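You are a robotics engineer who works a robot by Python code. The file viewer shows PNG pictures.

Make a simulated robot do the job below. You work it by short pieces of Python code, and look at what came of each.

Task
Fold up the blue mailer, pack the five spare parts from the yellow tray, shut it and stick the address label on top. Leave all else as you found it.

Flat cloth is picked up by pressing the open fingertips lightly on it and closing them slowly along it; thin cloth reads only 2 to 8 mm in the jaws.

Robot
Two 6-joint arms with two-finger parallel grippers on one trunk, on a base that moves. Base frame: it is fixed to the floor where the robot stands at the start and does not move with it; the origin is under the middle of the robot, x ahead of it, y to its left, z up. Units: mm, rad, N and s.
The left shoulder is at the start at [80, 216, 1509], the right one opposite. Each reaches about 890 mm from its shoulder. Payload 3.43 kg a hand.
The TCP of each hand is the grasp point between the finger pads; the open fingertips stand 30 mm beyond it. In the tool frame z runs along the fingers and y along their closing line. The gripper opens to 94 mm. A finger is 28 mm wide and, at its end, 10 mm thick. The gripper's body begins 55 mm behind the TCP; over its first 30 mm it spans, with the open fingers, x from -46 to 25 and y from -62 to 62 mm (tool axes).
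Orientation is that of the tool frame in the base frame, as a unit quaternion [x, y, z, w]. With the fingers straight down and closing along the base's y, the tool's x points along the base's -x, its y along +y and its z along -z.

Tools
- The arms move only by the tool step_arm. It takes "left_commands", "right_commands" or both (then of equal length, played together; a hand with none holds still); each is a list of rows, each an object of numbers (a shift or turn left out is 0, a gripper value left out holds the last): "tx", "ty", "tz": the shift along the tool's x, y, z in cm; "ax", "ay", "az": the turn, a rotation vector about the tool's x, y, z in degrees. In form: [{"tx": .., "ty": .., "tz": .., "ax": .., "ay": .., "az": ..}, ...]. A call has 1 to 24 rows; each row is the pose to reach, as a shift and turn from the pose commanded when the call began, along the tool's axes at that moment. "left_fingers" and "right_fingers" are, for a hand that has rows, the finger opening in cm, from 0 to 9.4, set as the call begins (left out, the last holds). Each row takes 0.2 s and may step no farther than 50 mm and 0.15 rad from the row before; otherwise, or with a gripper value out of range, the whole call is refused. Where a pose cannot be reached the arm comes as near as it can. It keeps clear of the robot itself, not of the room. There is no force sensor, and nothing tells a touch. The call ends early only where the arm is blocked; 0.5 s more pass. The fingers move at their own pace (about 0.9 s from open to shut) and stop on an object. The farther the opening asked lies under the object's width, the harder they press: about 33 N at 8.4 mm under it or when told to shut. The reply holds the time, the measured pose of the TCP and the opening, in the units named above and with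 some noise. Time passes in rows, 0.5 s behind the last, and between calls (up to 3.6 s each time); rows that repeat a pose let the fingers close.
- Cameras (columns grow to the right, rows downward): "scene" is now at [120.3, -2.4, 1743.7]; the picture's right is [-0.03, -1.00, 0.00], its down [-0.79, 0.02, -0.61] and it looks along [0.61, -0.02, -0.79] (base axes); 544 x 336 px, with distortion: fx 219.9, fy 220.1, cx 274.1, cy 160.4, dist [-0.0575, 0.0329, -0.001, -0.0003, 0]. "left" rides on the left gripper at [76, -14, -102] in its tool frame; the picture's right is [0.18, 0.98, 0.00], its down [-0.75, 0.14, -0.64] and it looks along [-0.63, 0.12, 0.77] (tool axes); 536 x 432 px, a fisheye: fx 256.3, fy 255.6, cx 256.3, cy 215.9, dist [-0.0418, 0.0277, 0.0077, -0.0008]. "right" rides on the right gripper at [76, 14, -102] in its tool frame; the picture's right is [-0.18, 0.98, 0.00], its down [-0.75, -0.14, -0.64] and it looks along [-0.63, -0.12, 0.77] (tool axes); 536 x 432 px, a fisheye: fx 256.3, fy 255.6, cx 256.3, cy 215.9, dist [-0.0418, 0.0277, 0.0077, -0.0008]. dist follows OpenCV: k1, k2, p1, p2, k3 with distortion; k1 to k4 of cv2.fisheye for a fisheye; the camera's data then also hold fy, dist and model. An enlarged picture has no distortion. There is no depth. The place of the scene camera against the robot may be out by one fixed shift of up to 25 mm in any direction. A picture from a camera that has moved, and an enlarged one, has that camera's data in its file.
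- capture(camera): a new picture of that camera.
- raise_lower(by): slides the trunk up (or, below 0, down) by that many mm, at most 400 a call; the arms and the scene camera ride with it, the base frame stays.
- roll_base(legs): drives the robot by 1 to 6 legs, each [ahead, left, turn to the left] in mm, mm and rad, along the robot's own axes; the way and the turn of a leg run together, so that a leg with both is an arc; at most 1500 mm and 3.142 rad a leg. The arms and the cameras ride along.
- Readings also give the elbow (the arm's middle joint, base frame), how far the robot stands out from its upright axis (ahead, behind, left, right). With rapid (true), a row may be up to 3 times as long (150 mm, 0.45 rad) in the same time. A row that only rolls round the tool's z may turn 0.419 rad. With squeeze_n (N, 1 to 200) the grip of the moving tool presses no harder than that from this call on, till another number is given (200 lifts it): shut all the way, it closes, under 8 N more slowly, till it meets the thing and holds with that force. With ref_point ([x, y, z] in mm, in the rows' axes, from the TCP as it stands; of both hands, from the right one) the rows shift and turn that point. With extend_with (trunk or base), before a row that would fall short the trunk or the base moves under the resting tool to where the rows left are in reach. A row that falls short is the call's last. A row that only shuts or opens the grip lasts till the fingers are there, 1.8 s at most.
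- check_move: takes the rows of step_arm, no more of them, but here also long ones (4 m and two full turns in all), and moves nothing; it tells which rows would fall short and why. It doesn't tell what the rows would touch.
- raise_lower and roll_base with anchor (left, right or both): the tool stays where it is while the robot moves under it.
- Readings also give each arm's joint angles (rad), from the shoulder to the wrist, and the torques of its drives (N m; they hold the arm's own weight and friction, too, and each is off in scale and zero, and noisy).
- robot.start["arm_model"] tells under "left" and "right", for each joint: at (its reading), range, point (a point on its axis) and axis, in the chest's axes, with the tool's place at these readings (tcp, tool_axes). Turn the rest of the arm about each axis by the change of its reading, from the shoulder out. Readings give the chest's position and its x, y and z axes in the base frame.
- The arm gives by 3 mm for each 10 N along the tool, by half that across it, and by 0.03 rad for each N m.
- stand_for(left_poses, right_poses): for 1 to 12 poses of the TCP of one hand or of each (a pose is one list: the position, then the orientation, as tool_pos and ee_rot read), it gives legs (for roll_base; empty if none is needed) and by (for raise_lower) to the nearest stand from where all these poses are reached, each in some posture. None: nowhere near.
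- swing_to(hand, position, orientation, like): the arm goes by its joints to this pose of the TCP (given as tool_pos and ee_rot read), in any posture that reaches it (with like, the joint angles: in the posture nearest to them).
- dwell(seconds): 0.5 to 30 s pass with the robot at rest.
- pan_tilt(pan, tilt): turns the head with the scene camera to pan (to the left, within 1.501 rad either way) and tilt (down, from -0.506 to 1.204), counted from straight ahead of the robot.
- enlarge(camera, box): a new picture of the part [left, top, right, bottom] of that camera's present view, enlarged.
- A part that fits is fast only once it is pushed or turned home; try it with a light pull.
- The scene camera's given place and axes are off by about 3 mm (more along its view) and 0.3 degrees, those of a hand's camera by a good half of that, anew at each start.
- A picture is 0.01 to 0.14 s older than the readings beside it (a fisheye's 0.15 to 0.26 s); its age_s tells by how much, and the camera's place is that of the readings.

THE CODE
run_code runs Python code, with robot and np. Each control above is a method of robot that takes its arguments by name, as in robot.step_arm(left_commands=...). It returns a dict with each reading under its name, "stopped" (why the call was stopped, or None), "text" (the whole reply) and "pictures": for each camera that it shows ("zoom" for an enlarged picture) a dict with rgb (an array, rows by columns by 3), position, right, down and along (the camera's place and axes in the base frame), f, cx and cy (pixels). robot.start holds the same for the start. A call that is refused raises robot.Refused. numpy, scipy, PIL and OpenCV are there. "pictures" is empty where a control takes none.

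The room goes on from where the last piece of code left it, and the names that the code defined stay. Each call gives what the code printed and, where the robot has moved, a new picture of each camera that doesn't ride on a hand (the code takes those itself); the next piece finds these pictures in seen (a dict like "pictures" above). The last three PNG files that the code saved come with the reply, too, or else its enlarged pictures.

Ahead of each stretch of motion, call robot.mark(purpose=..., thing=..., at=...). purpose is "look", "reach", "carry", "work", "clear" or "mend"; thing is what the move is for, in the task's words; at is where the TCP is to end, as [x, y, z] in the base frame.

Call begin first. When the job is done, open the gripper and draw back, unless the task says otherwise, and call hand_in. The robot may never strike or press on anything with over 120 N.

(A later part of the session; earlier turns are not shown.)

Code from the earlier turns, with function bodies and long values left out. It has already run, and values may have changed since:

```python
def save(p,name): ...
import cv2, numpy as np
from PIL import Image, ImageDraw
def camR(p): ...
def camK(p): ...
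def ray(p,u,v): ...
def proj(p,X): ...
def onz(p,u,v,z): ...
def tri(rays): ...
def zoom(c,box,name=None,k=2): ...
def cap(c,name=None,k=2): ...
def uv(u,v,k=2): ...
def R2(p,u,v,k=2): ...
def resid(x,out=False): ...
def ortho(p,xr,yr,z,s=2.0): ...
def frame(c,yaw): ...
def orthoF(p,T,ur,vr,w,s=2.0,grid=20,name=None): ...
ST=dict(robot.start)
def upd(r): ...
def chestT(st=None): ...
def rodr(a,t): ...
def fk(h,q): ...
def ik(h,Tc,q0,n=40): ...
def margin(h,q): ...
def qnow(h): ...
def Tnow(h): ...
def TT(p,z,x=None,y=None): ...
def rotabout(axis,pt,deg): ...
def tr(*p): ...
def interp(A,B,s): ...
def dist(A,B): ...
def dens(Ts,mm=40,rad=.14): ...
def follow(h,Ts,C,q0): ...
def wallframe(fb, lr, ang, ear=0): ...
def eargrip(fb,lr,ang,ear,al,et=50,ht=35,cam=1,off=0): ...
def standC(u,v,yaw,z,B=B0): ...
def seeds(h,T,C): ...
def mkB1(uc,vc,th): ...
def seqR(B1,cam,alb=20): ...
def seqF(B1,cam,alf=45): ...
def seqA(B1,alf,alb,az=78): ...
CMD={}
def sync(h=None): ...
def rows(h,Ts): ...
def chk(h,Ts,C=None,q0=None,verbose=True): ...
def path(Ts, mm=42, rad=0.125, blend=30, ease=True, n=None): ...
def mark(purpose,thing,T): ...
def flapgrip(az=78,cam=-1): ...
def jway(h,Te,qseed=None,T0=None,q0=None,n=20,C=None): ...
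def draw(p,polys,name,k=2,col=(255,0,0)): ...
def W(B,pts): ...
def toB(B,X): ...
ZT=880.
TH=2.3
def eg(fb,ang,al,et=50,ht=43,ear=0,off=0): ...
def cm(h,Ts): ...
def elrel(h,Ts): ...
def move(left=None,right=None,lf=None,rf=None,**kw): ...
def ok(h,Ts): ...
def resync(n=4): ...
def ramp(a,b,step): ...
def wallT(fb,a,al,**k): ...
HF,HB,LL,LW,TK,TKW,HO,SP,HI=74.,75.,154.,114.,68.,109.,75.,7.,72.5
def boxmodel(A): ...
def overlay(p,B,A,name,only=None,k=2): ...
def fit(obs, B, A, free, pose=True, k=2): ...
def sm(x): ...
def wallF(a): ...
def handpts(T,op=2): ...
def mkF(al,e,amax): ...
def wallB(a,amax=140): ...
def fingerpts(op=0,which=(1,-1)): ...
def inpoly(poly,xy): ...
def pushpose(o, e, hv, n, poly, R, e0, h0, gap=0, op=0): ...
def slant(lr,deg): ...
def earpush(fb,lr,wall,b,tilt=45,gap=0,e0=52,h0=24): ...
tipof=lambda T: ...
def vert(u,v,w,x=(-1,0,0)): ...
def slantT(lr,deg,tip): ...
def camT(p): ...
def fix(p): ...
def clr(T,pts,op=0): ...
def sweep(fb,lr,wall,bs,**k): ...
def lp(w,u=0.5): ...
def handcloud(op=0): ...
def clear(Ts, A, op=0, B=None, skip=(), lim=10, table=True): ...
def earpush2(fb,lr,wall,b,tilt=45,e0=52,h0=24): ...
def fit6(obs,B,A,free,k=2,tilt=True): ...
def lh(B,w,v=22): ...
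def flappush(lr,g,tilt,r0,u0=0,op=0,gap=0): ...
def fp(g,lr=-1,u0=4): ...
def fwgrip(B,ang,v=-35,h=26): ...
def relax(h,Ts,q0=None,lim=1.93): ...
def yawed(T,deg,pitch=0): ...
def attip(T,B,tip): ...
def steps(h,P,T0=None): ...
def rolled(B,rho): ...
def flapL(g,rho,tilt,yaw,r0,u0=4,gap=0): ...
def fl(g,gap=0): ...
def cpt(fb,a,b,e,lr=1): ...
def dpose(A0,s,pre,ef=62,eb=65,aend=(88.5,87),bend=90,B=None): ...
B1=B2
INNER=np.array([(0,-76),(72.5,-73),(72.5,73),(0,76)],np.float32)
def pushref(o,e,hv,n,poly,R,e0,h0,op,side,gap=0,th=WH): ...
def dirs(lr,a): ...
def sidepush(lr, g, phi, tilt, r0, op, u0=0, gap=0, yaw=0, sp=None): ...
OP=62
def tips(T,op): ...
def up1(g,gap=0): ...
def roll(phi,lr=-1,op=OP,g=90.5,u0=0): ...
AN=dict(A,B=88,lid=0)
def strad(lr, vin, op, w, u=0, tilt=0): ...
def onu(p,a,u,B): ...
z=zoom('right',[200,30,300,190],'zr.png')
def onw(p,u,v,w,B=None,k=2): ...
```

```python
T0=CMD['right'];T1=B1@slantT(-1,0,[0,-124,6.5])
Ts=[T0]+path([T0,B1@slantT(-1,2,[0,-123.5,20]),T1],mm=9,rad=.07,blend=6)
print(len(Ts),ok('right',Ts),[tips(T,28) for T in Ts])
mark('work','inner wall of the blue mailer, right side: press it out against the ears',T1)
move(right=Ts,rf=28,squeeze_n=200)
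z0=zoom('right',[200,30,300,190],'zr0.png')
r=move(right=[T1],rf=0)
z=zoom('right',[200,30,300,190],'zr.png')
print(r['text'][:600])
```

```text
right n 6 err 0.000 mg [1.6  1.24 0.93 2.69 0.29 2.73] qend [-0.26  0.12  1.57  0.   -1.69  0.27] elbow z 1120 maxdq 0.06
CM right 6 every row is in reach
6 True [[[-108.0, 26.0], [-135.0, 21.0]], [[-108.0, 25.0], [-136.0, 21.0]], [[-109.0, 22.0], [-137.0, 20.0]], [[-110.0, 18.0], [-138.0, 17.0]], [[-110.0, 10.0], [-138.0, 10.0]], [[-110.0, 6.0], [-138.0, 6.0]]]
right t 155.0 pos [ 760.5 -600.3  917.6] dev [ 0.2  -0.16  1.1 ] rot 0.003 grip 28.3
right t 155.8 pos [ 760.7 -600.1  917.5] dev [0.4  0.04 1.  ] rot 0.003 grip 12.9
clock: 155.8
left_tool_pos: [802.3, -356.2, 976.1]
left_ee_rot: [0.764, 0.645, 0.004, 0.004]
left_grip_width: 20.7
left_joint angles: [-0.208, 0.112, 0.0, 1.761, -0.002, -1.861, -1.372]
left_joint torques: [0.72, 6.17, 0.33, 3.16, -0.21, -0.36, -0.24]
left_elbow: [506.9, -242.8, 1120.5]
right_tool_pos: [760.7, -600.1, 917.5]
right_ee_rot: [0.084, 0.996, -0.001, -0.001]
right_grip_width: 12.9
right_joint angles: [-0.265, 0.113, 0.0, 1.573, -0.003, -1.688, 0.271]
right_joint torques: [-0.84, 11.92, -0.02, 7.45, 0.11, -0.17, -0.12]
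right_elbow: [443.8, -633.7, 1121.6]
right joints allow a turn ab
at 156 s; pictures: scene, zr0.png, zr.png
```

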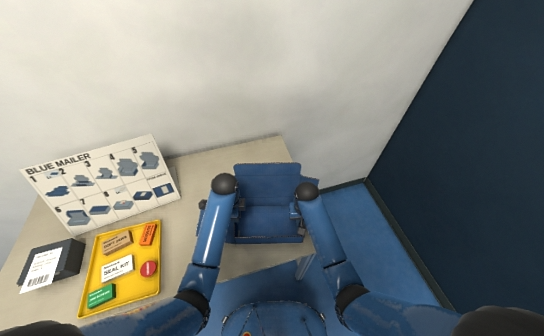

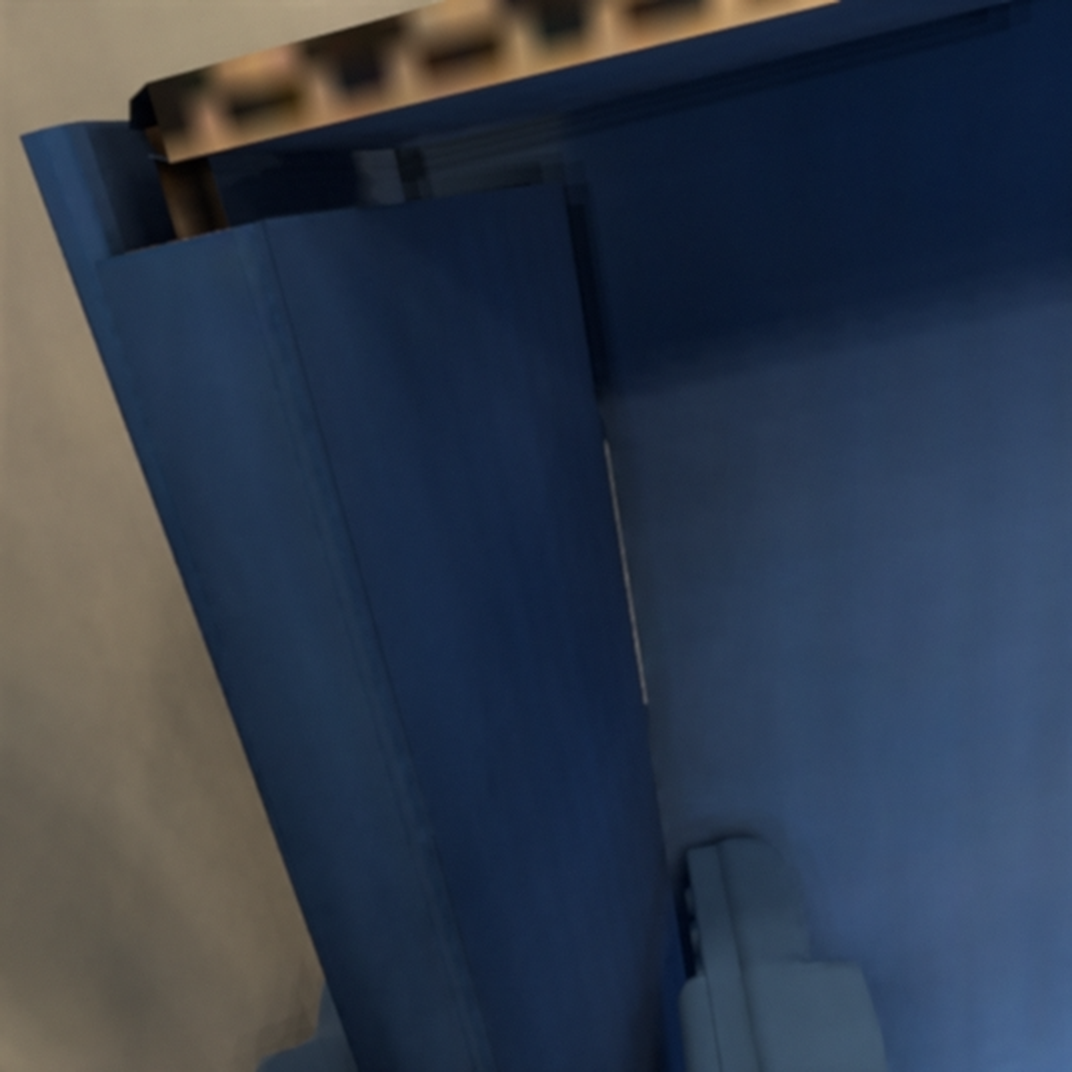

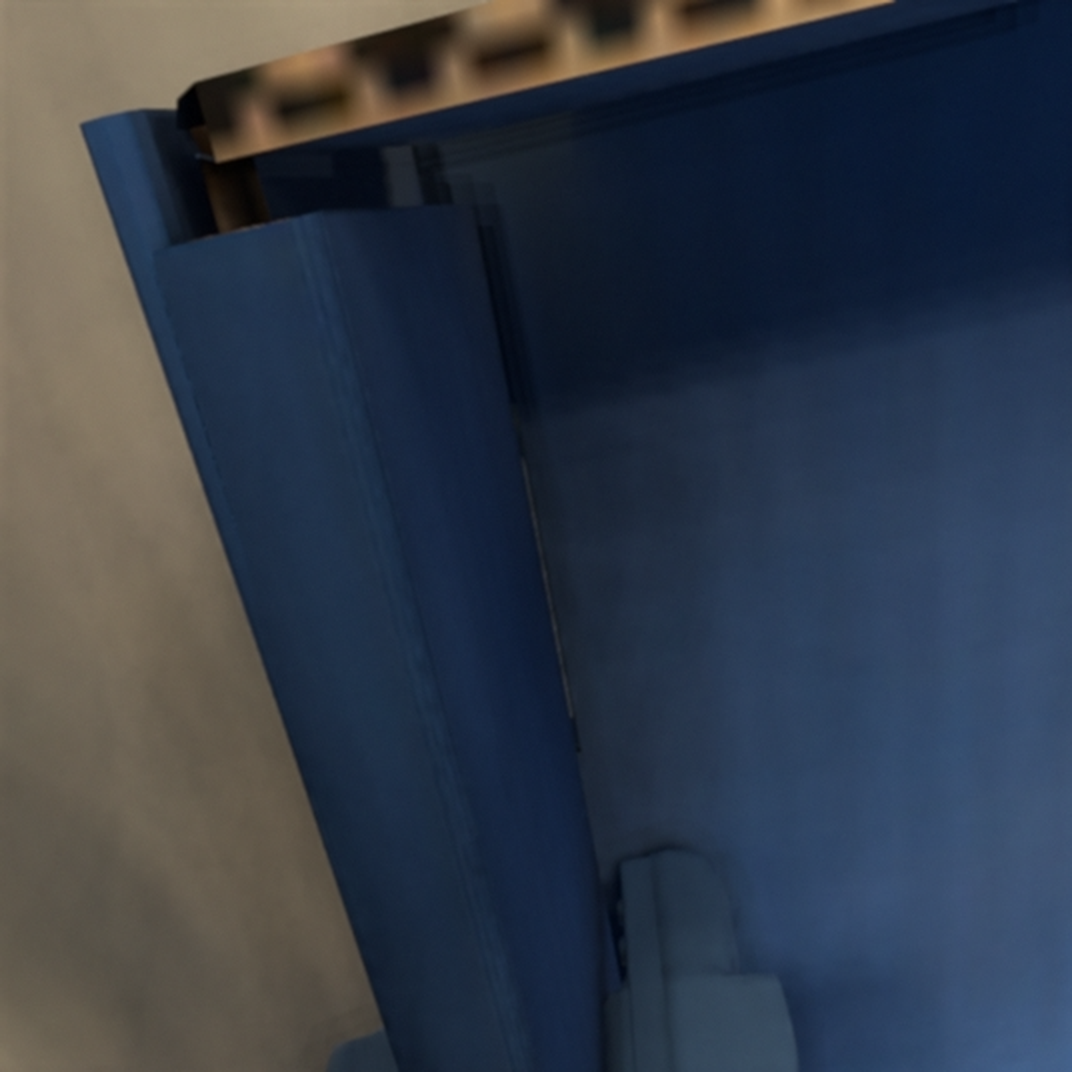

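```python
for n,(a,b),w in [('sliver a',(524,458),2),('sliver b',(571,716),2),('dark',(579,748),2.3),('spine in',(325,210),78),('spine out',(160,250),78),('outer top',(82,124),77),('front corner',(180,100),76),('inner foot end',(474,208),3)]:
    print(n,onw(z,a,b,w))
for n,(a,b),w in [('sliver a',(606,440),2),('sliver b',(646,703),2),('spine in',(265,220),78),('spine out',(103,260),78),('outer top',(22,136),77),('front corner',(132,102),76)]:
    print('before',n,onw(z0,a,b,w))
z2=zoom('right',[225,85,285,155],'zr2.png')
im=Image.open('zr2.png');a=np.array(im).astype(float);Image.fromarray(np.clip(a*2.2,0,255).astype('uint8')).save('zr2.png')
zs=zoom('scene',[255,185,320,255],'zs.png')
print(r['text'][600:])
```

```text
sliver a [ -53.56 -117.72    2.  ]
sliver b [ -29.32 -117.83    2.  ]
dark [ -25.95 -117.6     2.3 ]
spine in [ -75.58 -117.96   78.  ]
spine out [ -75.56 -124.54   78.  ]
outer top [ -79.63 -126.2    77.  ]
front corner [ -79.66 -122.61   76.  ]
inner foot end [ -72.47 -117.94    3.  ]
before sliver a [ -53.89 -110.14    2.  ]
before sliver b [ -29.48 -110.05    2.  ]
before spine in [ -75.91 -120.58   78.  ]
before spine out [ -75.86 -127.13   78.  ]
before outer top [ -79.93 -128.87   77.  ]
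before front corner [ -80.15 -124.71   76.  ]
out the tool's z of: [2.618, -3.142]
trunk travel left (down, up): [-809.0, 31.0]
robot x, y, heading: [324.6, -414.1, -0.16]
stands out: [513.0, 376.0, 374.0, 336.0]
chest position: [319.9, -416.5, 1477.0]
chest axes: [[0.9869, -0.1611, 0.0005], [0.1611, 0.9869, 0.0005], [-0.0006, -0.0004, 1.0]]
head pan, tilt: [-0.026, 0.915]
at 156 s; pictures: zr2.png, zs.png
```

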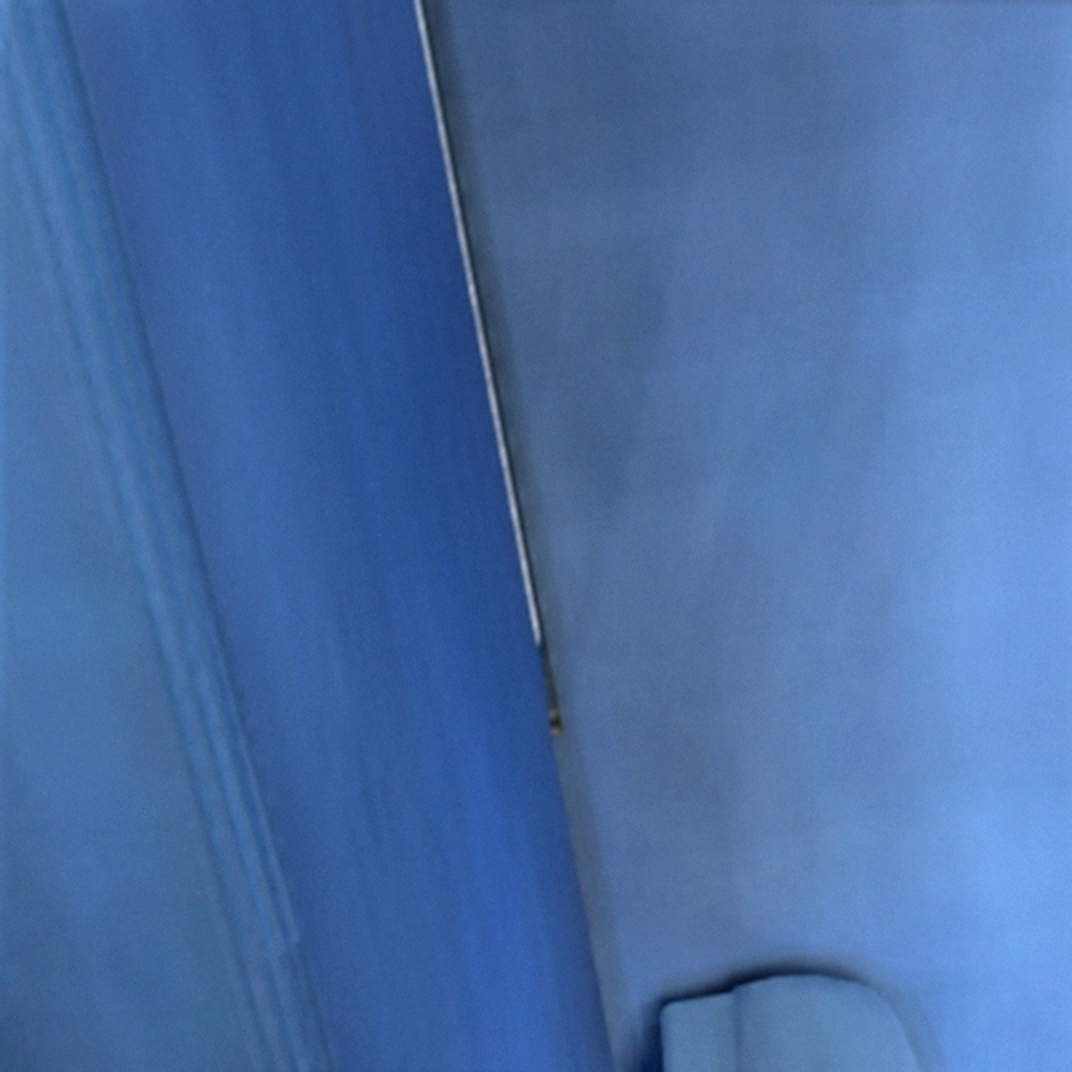

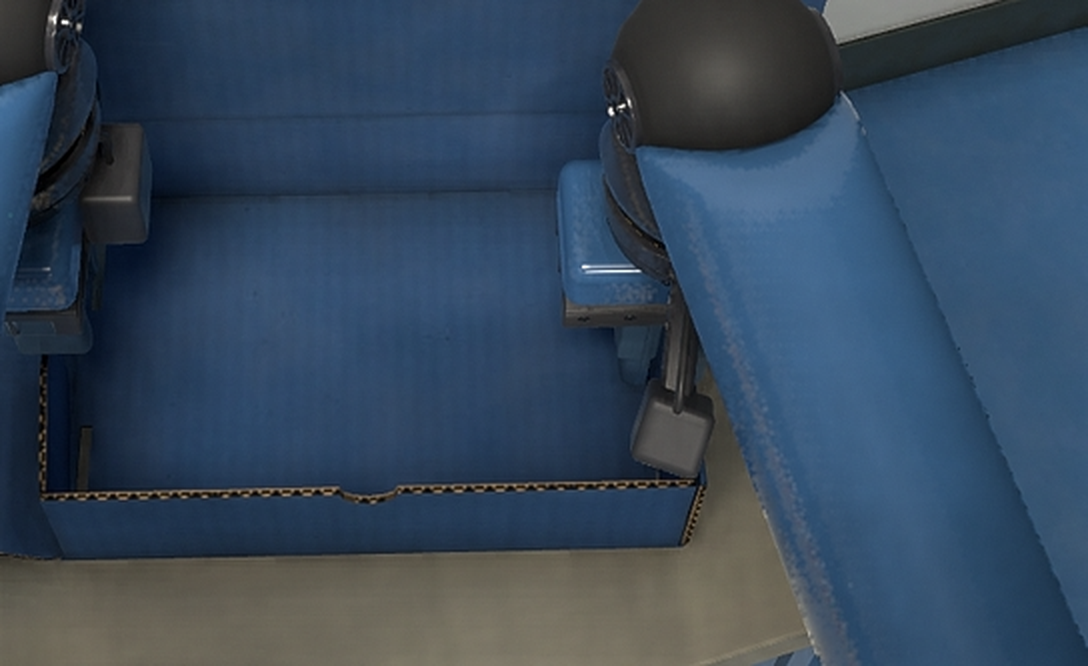

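```python
zsf=fix(zs)
for n,(a,b),w in [('FL bot',(62,558),0),('FR bot',(685,545),0),('FL top',(42,496),76.5),('FR top',(697,482),76.5),('back crease L',(160,198),2.3),('back crease R',(555,189),2.3),('slot',(86,427),1)]:
    print(n,onw(zsf,a,b,w))
AN.update(oR=90,sR=90,iR=90)
pl=cap('left','l.png');overlay(pl,B1,AN,'lo.png');overlay(zsf,B1,AN,'so.png')
```

```text
FL bot [-80.26 120.76   0.  ]
FR bot [ -80.7 -130.6    0. ]
FL top [-80.63 117.62  76.5 ]
FR top [ -80.85 -127.29   76.5 ]
back crease L [75.7  89.58  2.3 ]
back crease R [ 76.13 -87.72   2.3 ]
slot [-27.29 115.02   1.  ]
at 156 s; pictures: l.png, lo.png, so.png
```

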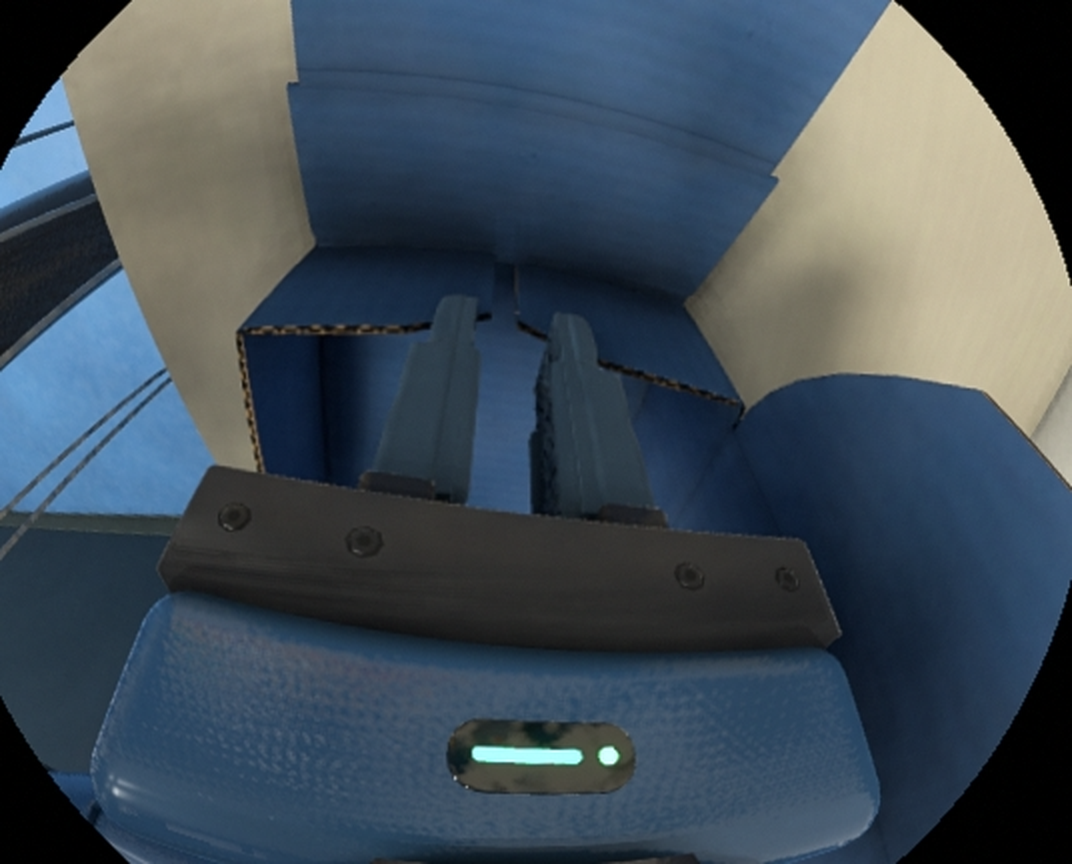

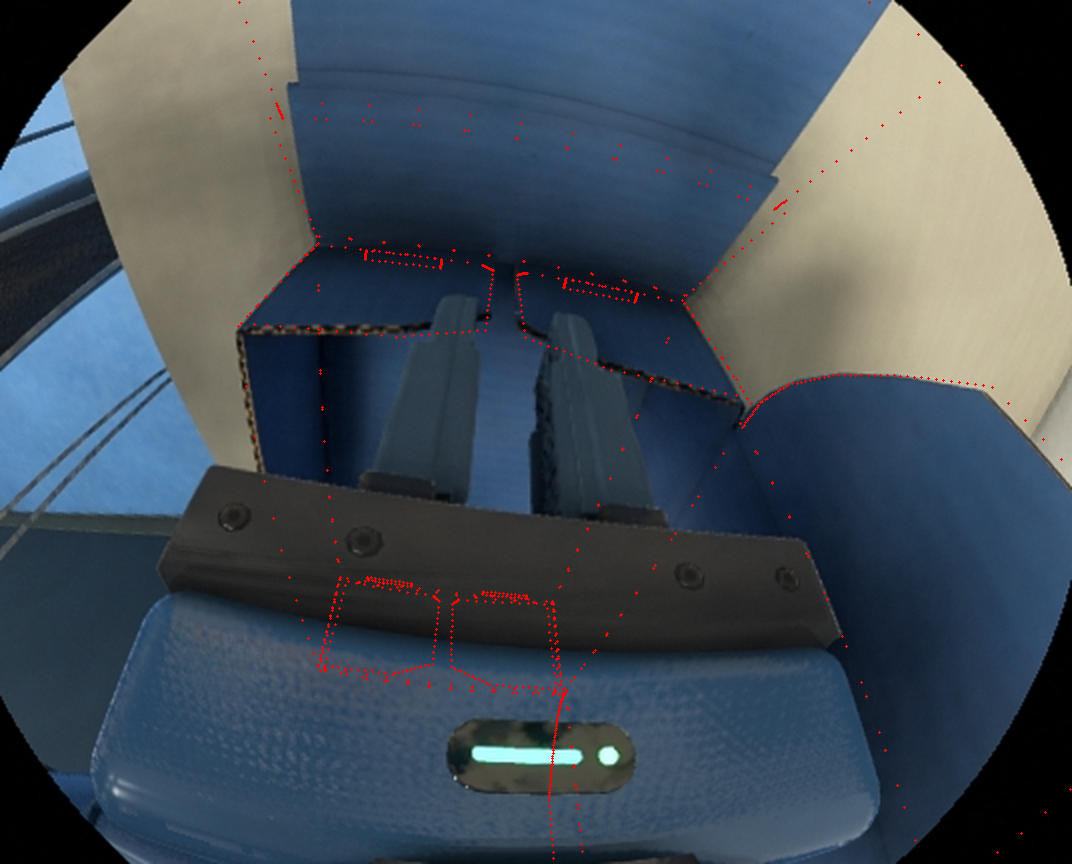

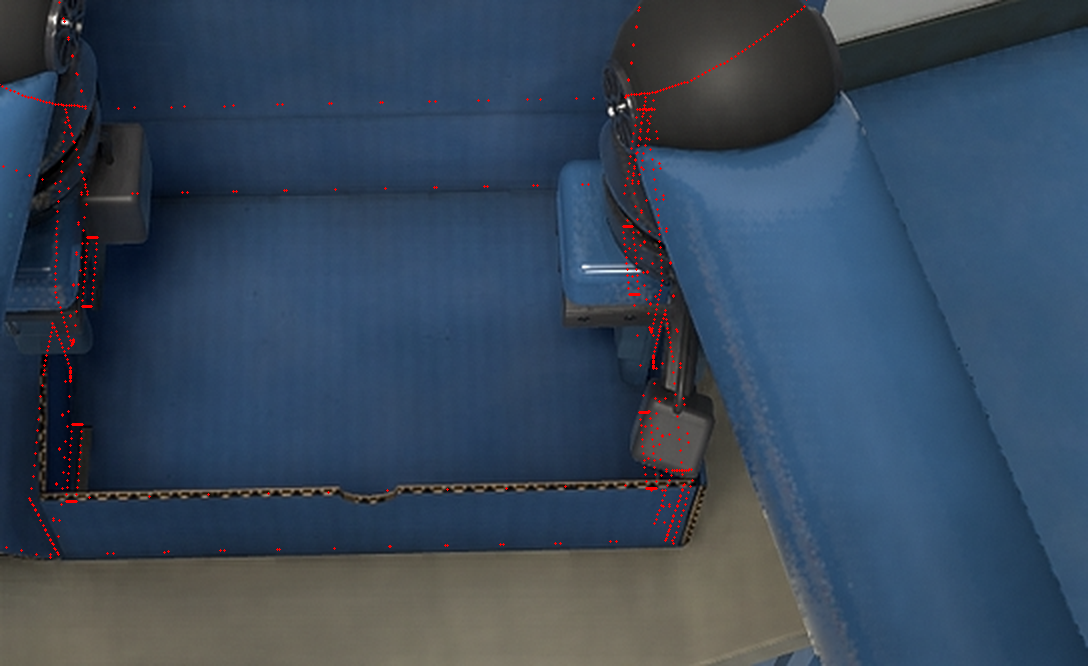

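```python
print(INNER,OP,HO,SP,HI,TH)
_,An=fit([(pl,'oL',1,288,85),(pl,'oL',2,778,178),(pl,'oL',0,316,246),(pl,'oL',3,688,300),(pl,'F',2,241,331),(pl,'B',2,742,406)],B1,AN,['oL','F','B'])
for g,t,r0 in [(32,45,58),(36,45,58),(45,41,56),(60,35,52),(75,29,46),(90.5,24,42)]:
    T=sidepush(1,g,0,t,r0,62);print(g,tips(T,62));chk('left',[T])
```

```text
[[  0.  -76. ]
 [ 72.5 -73. ]
 [ 72.5  73. ]
 [  0.   76. ]] 62 75.0 7.0 72.5 2.3
shift [ 1.66 -1.81  0.34] {'oL': np.float64(27.8), 'F': np.float64(88.3), 'B': np.float64(90.8)} res [2.  1.6 2.3 1.  0.6 0.3]
32 [[297.0, 20.0], [253.0, 64.0]]
left n 1 err 0.000 mg [1.31 1.45 1.19 2.17 0.09 2.55] qend [ 0.55  0.29  1.22  0.69 -1.92 -0.45] elbow z 1141 maxdq 0.00
36 [[292.0, 29.0], [248.0, 73.0]]
left n 1 err 0.000 mg [1.32 1.43 1.24 2.16 0.07 2.58] qend [ 0.54  0.28  1.27  0.7  -1.94 -0.42] elbow z 1140 maxdq 0.00
45 [[280.0, 50.0], [233.0, 91.0]]
left n 1 err 0.000 mg [1.37 1.39 1.13 2.19 0.04 2.68] qend [ 0.49  0.24  1.43  0.67 -1.97 -0.33] elbow z 1134 maxdq 0.00
60 [[254.0, 76.0], [203.0, 112.0]]
left n 1 err 0.000 mg [1.47 1.33 0.94 2.24 0.01 2.81] qend [ 0.39  0.18  1.62  0.62 -1.99 -0.19] elbow z 1128 maxdq 0.00
75 [[224.0, 92.0], [170.0, 122.0]]
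left n 1 err 0.000 mg [1.59 1.3  0.81 2.33 0.01 2.92] qend [ 0.27  0.15  1.75  0.54 -1.99 -0.08] elbow z 1124 maxdq 0.00
90.5 [[192.0, 99.0], [136.0, 124.0]]
left n 1 err 0.000 mg [1.72 1.28 0.74 2.41 0.03 2.98] qend [ 0.15  0.13  1.82  0.45 -1.98  0.02] elbow z 1123 maxdq 0.00
at 156 s; pictures: none, as the robot has not moved
```

```python
zs2=fix(zoom('scene',[180,190,255,255],'zs2.png'))
A2=dict(AN);A2['oL']=32;overlay(zs2,B1@tr(0,-4,0),A2,'so.png',only=['oL','sL','iL','F']);overlay(pl,B1,A2,'lo.png',only=['oL','sL','iL','F','B'])
```

```text
at 156 s; pictures: zs2.png, so.png, lo.png
```

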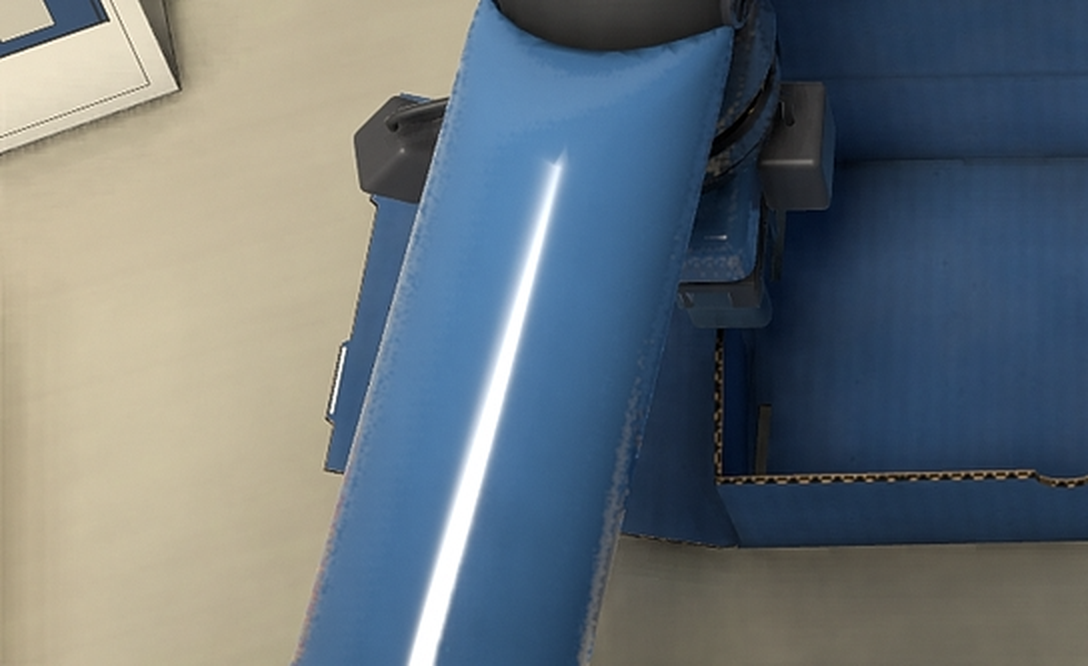

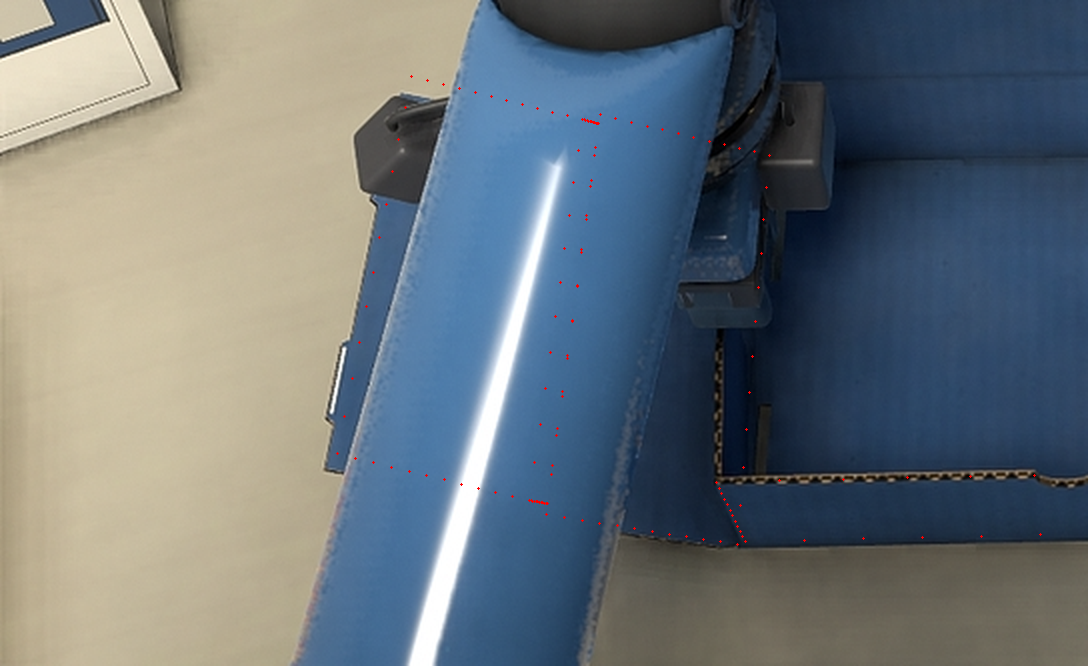

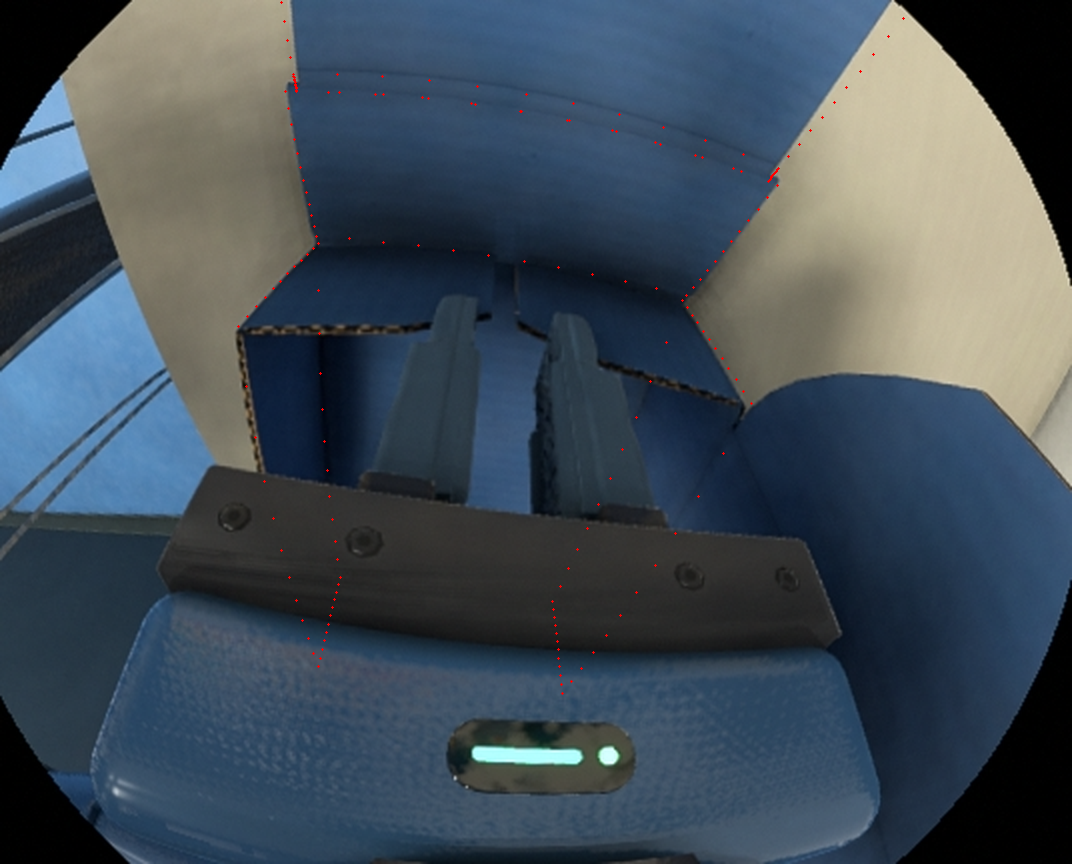

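```python
def innertip(lr,tilt,v,w,op,u=0):
    R=slant(lr,tilt);T=np.eye(4);T[:3,:3]=R;T[:3,3]=np.array([u,lr*v,w])-R@np.array([0,-lr*(op/2+5),30.]);return B1@T
T0=CMD['left']
Ta=tr(0,0,26)@T0
Tc=innertip(1,44,272,104,62)
Tb=attip(interp(T0,Tc,.55),B1,[0,225,126])
Ts=relax('left',path([T0,Ta,Tb,Tc],mm=40,rad=.14,blend=22),lim=1.96)
print([tips(T,62) for T in Ts])
A2=dict(AN,oL=44,F=85,B=85,eFL=84,eBL=84)
clear(Ts[2:],A2,op=62)
A2['oL']=30;clear(Ts[2:],A2,op=62)
print(ok('left',Ts))
```

```text
[[[126.0, 84.0], [125.0, 84.0]], [[145.0, 93.0], [136.0, 95.0]], [[163.0, 98.0], [147.0, 100.0]], [[182.0, 103.0], [158.0, 106.0]], [[200.0, 108.0], [169.0, 112.0]], [[217.0, 112.0], [181.0, 119.0]], [[235.0, 116.0], [193.0, 127.0]], [[251.0, 116.0], [205.0, 131.0]], [[265.0, 106.0], [216.0, 126.0]], [[278.0, 95.0], [228.0, 120.0]], [[291.0, 84.0], [241.0, 115.0]], [[304.0, 73.0], [254.0, 109.0]], [[316.0, 63.0], [268.0, 102.0]], [[321.0, 58.0], [275.0, 100.0]]]
near: {('finger', 'iL'): (0.2, 3)}
near: {}
left n 14 err 0.000 mg [1.26 1.24 0.65 2.16 0.05 1.64] qend [ 0.6   0.24  1.44  0.7  -1.96 -0.39] elbow z 1120 maxdq 0.10
CM left 14 every row is in reach
True
at 156 s; pictures: scene
```

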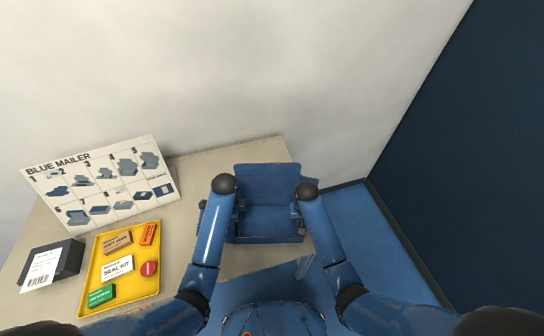

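```python
Tb=attip(interp(T0,Tc,.55),B1,[0,232,140])
Ts=relax('left',path([T0,Ta,Tb,Tc],mm=40,rad=.14,blend=22),lim=1.96)
print([tips(T,20) for T in Ts])
A2=dict(AN,oL=44,F=85,B=85,eFL=84,eBL=84)
clear(dens(Ts[1:],6,.03),A2,op=20)
assert ok('left',Ts)
TR=tr(0,0,-2)@CMD['right']
mark('reach','left side flap of the blue mailer',Ts[-1])
move(left=Ts,right=[TR])
pl=cap('left','l.png');zs=fix(zoom('scene',[180,165,330,260],'zs.png'))
```

```text
[[[126.0, 84.0], [125.0, 84.0]], [[143.0, 96.0], [140.0, 96.0]], [[160.0, 103.0], [155.0, 104.0]], [[177.0, 111.0], [169.0, 111.0]], [[194.0, 118.0], [184.0, 119.0]], [[210.0, 125.0], [198.0, 127.0]], [[227.0, 133.0], [213.0, 135.0]], [[242.0, 134.0], [227.0, 139.0]], [[254.0, 124.0], [238.0, 130.0]], [[266.0, 112.0], [249.0, 120.0]], [[277.0, 100.0], [261.0, 110.0]], [[289.0, 89.0], [273.0, 100.0]], [[300.0, 77.0], [285.0, 90.0]], [[305.0, 72.0], [290.0, 86.0]]]
near: {('finger', 'iL'): (7.7, 20)}
left n 14 err 0.000 mg [1.26 1.23 0.6  2.16 0.05 1.64] qend [ 0.6   0.24  1.44  0.7  -1.96 -0.39] elbow z 1119 maxdq 0.12
CM left 14 every row is in reach
Traceback (most recent call last):
  File "code92", line 9, in <module>
    move(left=Ts,right=[TR])
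    ~~~~^^^^^^^^^^^^^^^^^^^^
  File "code24", line 12, in move
    r=upd(robot.step_arm(**a))
          ~~~~~~~~~~~~~~^^^^^
Refused: row 7 steps farther than a row can; nothing moved
at 156 s; pictures: scene
```

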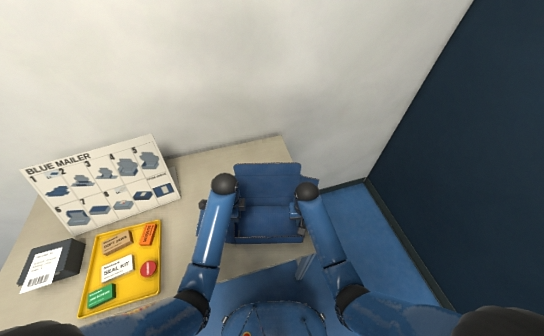

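```python
def okstep(T0,Ts):
    d=np.array([dist(a,b) for a,b in zip([T0]+Ts[:-1],Ts)]);return d.max(0)
Ts=relax('left',path([T0,Ta,Tb,Tc],mm=40,rad=.125,blend=22),lim=1.96)
print(len(Ts),okstep(T0,Ts))
assert ok('left',Ts)
mark('reach','left side flap of the blue mailer',Ts[-1])
move(left=Ts,right=[TR])
pl=cap('left','l.png');zs=fix(zoom('scene',[180,165,330,260],'zs.png'))
```

```text
16 [21.9   0.13]
left n 16 err 0.000 mg [1.26 1.23 0.6  2.16 0.05 1.64] qend [ 0.6   0.24  1.44  0.7  -1.96 -0.39] elbow z 1119 maxdq 0.10
CM left 16 every row is in reach
left t 159.6 pos [ 831.9 -161.8  980.4] dev [ 0.47  2.36 -0.91] rot 0.006 grip 21.1
right t 159.6 pos [ 760.8 -600.2  916.2] dev [ 0.5  -0.06  1.7 ] rot 0.000 grip 12.9
at 160 s; pictures: scene, l.png, zs.png
```

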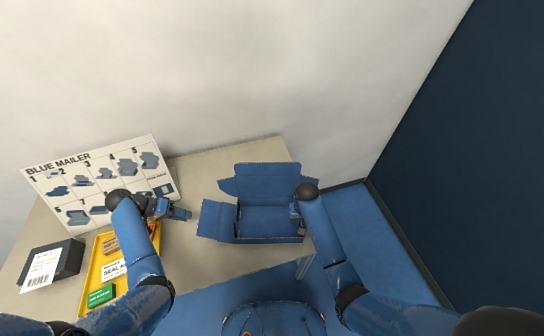

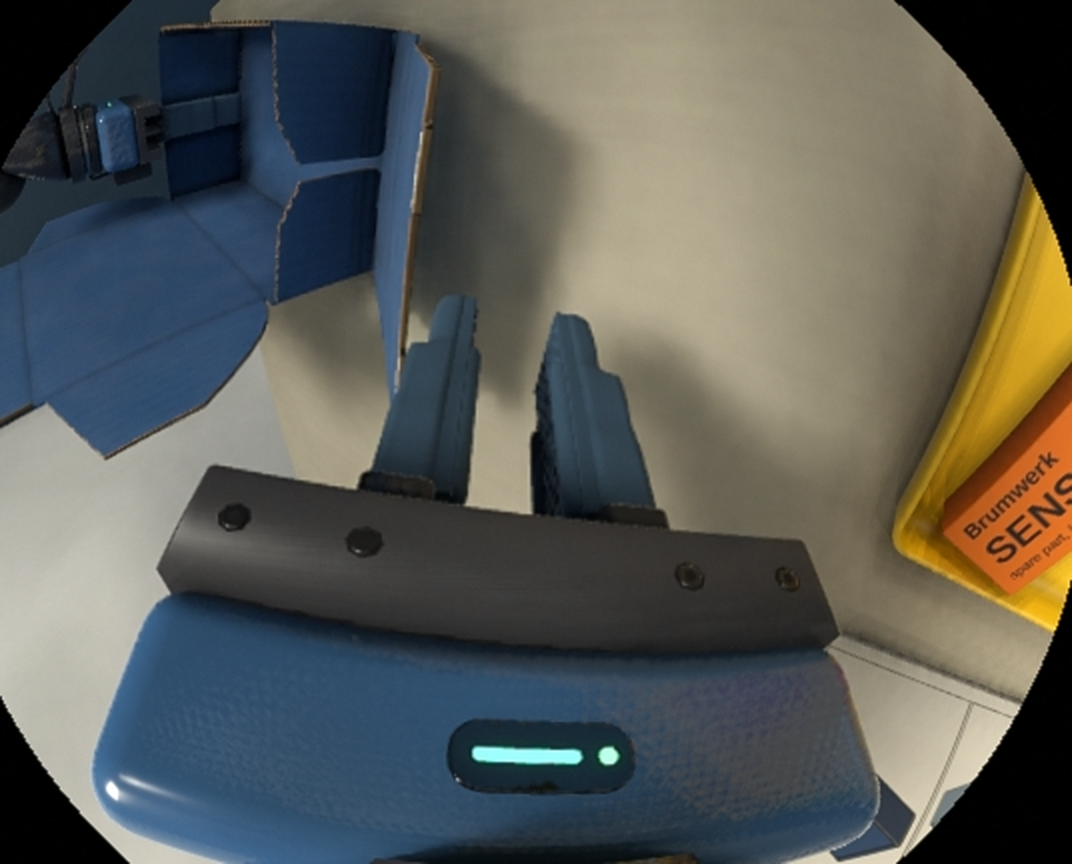

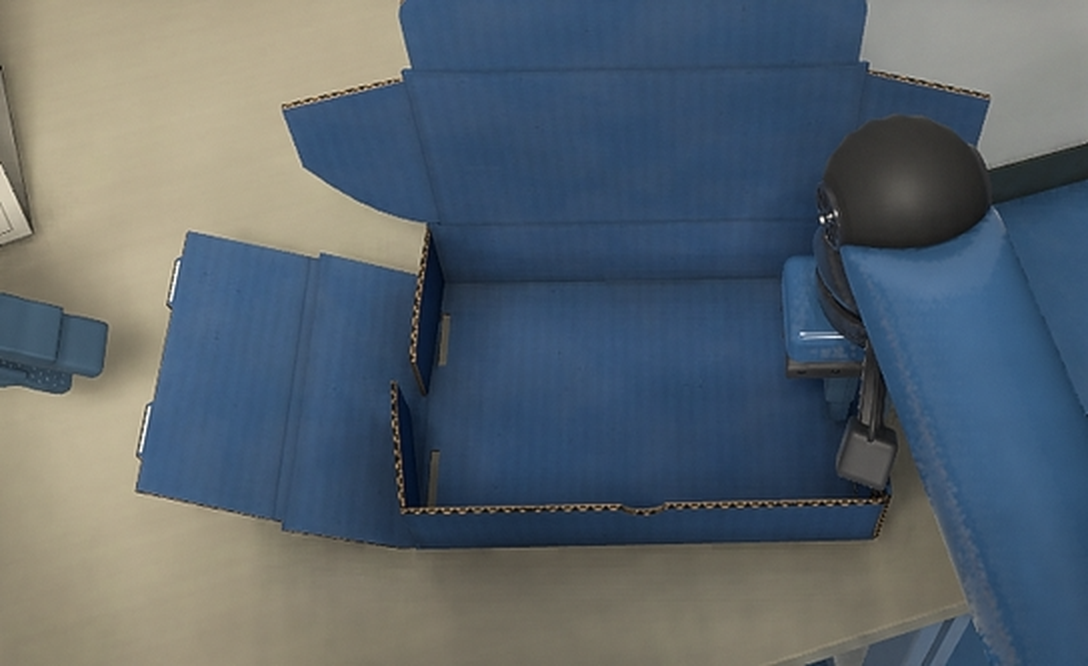

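```python
obs=[(zs,'oL',1,282,530),(zs,'oL',2,321,254),(zs,'iL',1,136,491),(zs,'iL',2,188,232),(zs,'F',2,401,510),(zs,'B',2,430,224),(zs,'eFL',3,393,381),(zs,'eBL',3,413,362),(zs,'F',1,889,497),(zs,'lid',2,403,70),(zs,'lid',1,868,62),(zs,'base',1,418,546),(zs,'base',0,872,537)]
Bs,As=fit(obs,B1,AN,['oL','iL','F','B','eFL','eBL','lid'])
obs=[(pl,'iL',1,437,66),(pl,'oL',1,416,34),(pl,'oL',0,393,30),(pl,'F',2,273,22),(pl,'B',2,276,302),(pl,'eFL',3,299,162),(pl,'eBL',3,299,182),(pl,'oL',3,375,272),(pl,'F',1,161,30),(pl,'B',1,170,199)]
Bl,Al=fit(obs,B1,AN,['oL','iL','F','B','eFL','eBL'])
overlay(pl,Bl,Al,'lo.png')
```

```text
shift [-0.96 -4.52 -0.09] {'oL': np.float64(28.6), 'iL': np.float64(2.5), 'F': np.float64(87.2), 'B': np.float64(90.9), 'eFL': np.float64(79.1), 'eBL': np.float64(86.2), 'lid': np.float64(-2.0)} res [0.6 0.4 0.2 0.2 1.  1.1 0.5 0.3 2.3 0.7 0.4 0.2 1.8]
shift [ 1.69 -9.95  0.29] {'oL': np.float64(29.1), 'iL': np.float64(0.1), 'F': np.float64(85.7), 'B': np.float64(89.8), 'eFL': np.float64(78.1), 'eBL': np.float64(85.9)} res [0.7 1.  2.2 1.1 2.1 0.4 0.2 2.6 2.1 5.2]
at 160 s; pictures: lo.png
```

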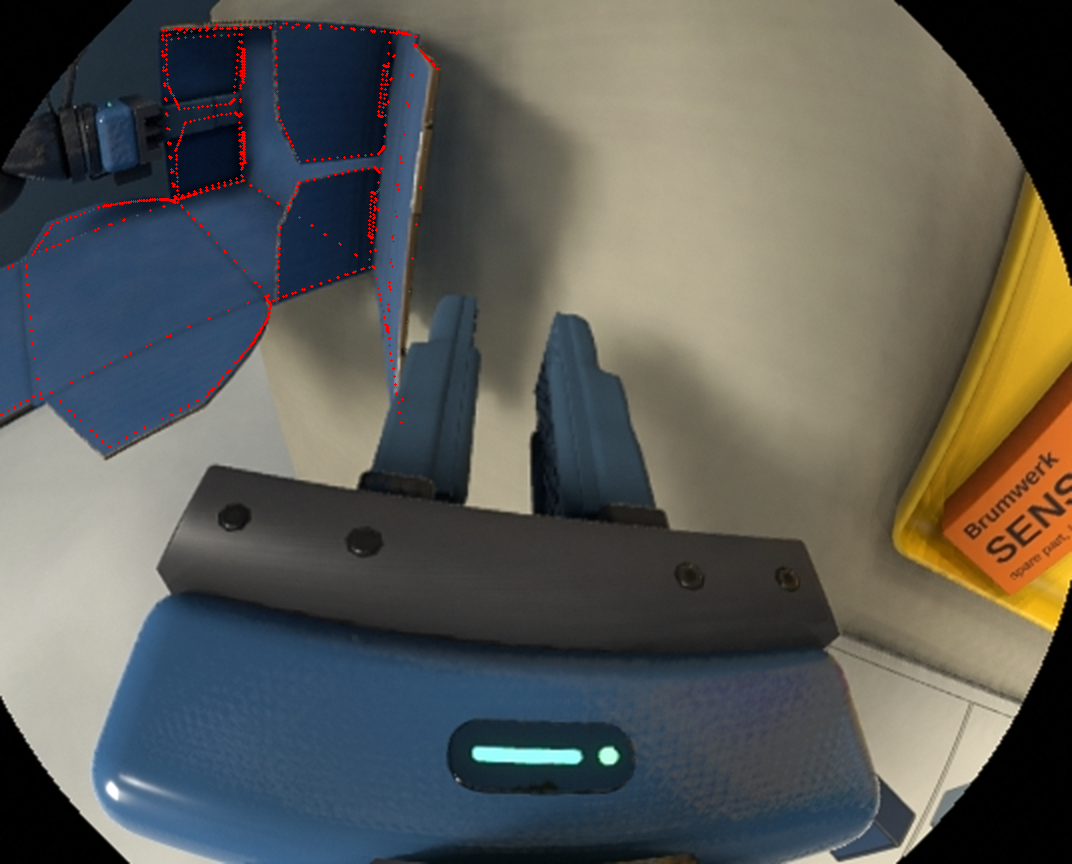

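```python
B1=B1@tr(0,-2.3,0);AN.update(oL=29,iL=1,sL=0,F=87,B=90,eFL=79,eBL=86)
def raiseL(g,gap=0):
    return sidepush(1,g,0,np.interp(g,[25,45,60,75,90.5],[45,40,34,28.5,24]),np.interp(g,[25,45,60,75,90.5],[60,56,52,46,42]),62,gap=gap)
T0=CMD['left']
keys=[T0,raiseL(28,6)]+[raiseL(g) for g in np.arange(31,62.1,3.1)]
Ts=relax('left',path(keys,mm=17,rad=.1,blend=12),lim=1.97)
print(len(Ts),okstep(T0,Ts),[tips(T,62) for T in Ts]);assert ok('left',Ts)
clear(Ts[:3],AN,op=62)
mark('work','left side flap of the blue mailer: raise it against the ears',Ts[-1])
move(left=Ts,lf=62)
pl=cap('left','l.png');zs=fix(zoom('scene',[180,165,330,260],'zs.png'))
```

```text
10 [15.92  0.05] [[[320.0, 49.0], [274.0, 91.0]], [[315.0, 34.0], [270.0, 76.0]], [[311.0, 19.0], [266.0, 62.0]], [[301.0, 17.0], [256.0, 60.0]], [[294.0, 31.0], [248.0, 72.0]], [[286.0, 43.0], [239.0, 84.0]], [[277.0, 55.0], [229.0, 94.0]], [[267.0, 66.0], [217.0, 103.0]], [[256.0, 76.0], [204.0, 111.0]], [[251.0, 80.0], [199.0, 114.0]]]
left n 10 err 0.000 mg [1.27 1.31 0.88 2.17 0.04 2.54] qend [ 0.37  0.15  1.69  0.6  -1.97 -0.17] elbow z 1125 maxdq 0.09
CM left 10 every row is in reach
near: {('finger', 'iL'): (4.9, 2)}
left t 162.0 pos [ 821.6 -243.  1001. ] dev [ 1.45 -0.47 -0.9 ] rot 0.007 grip 61.4
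at 162 s; pictures: scene, l.png, zs.png
```

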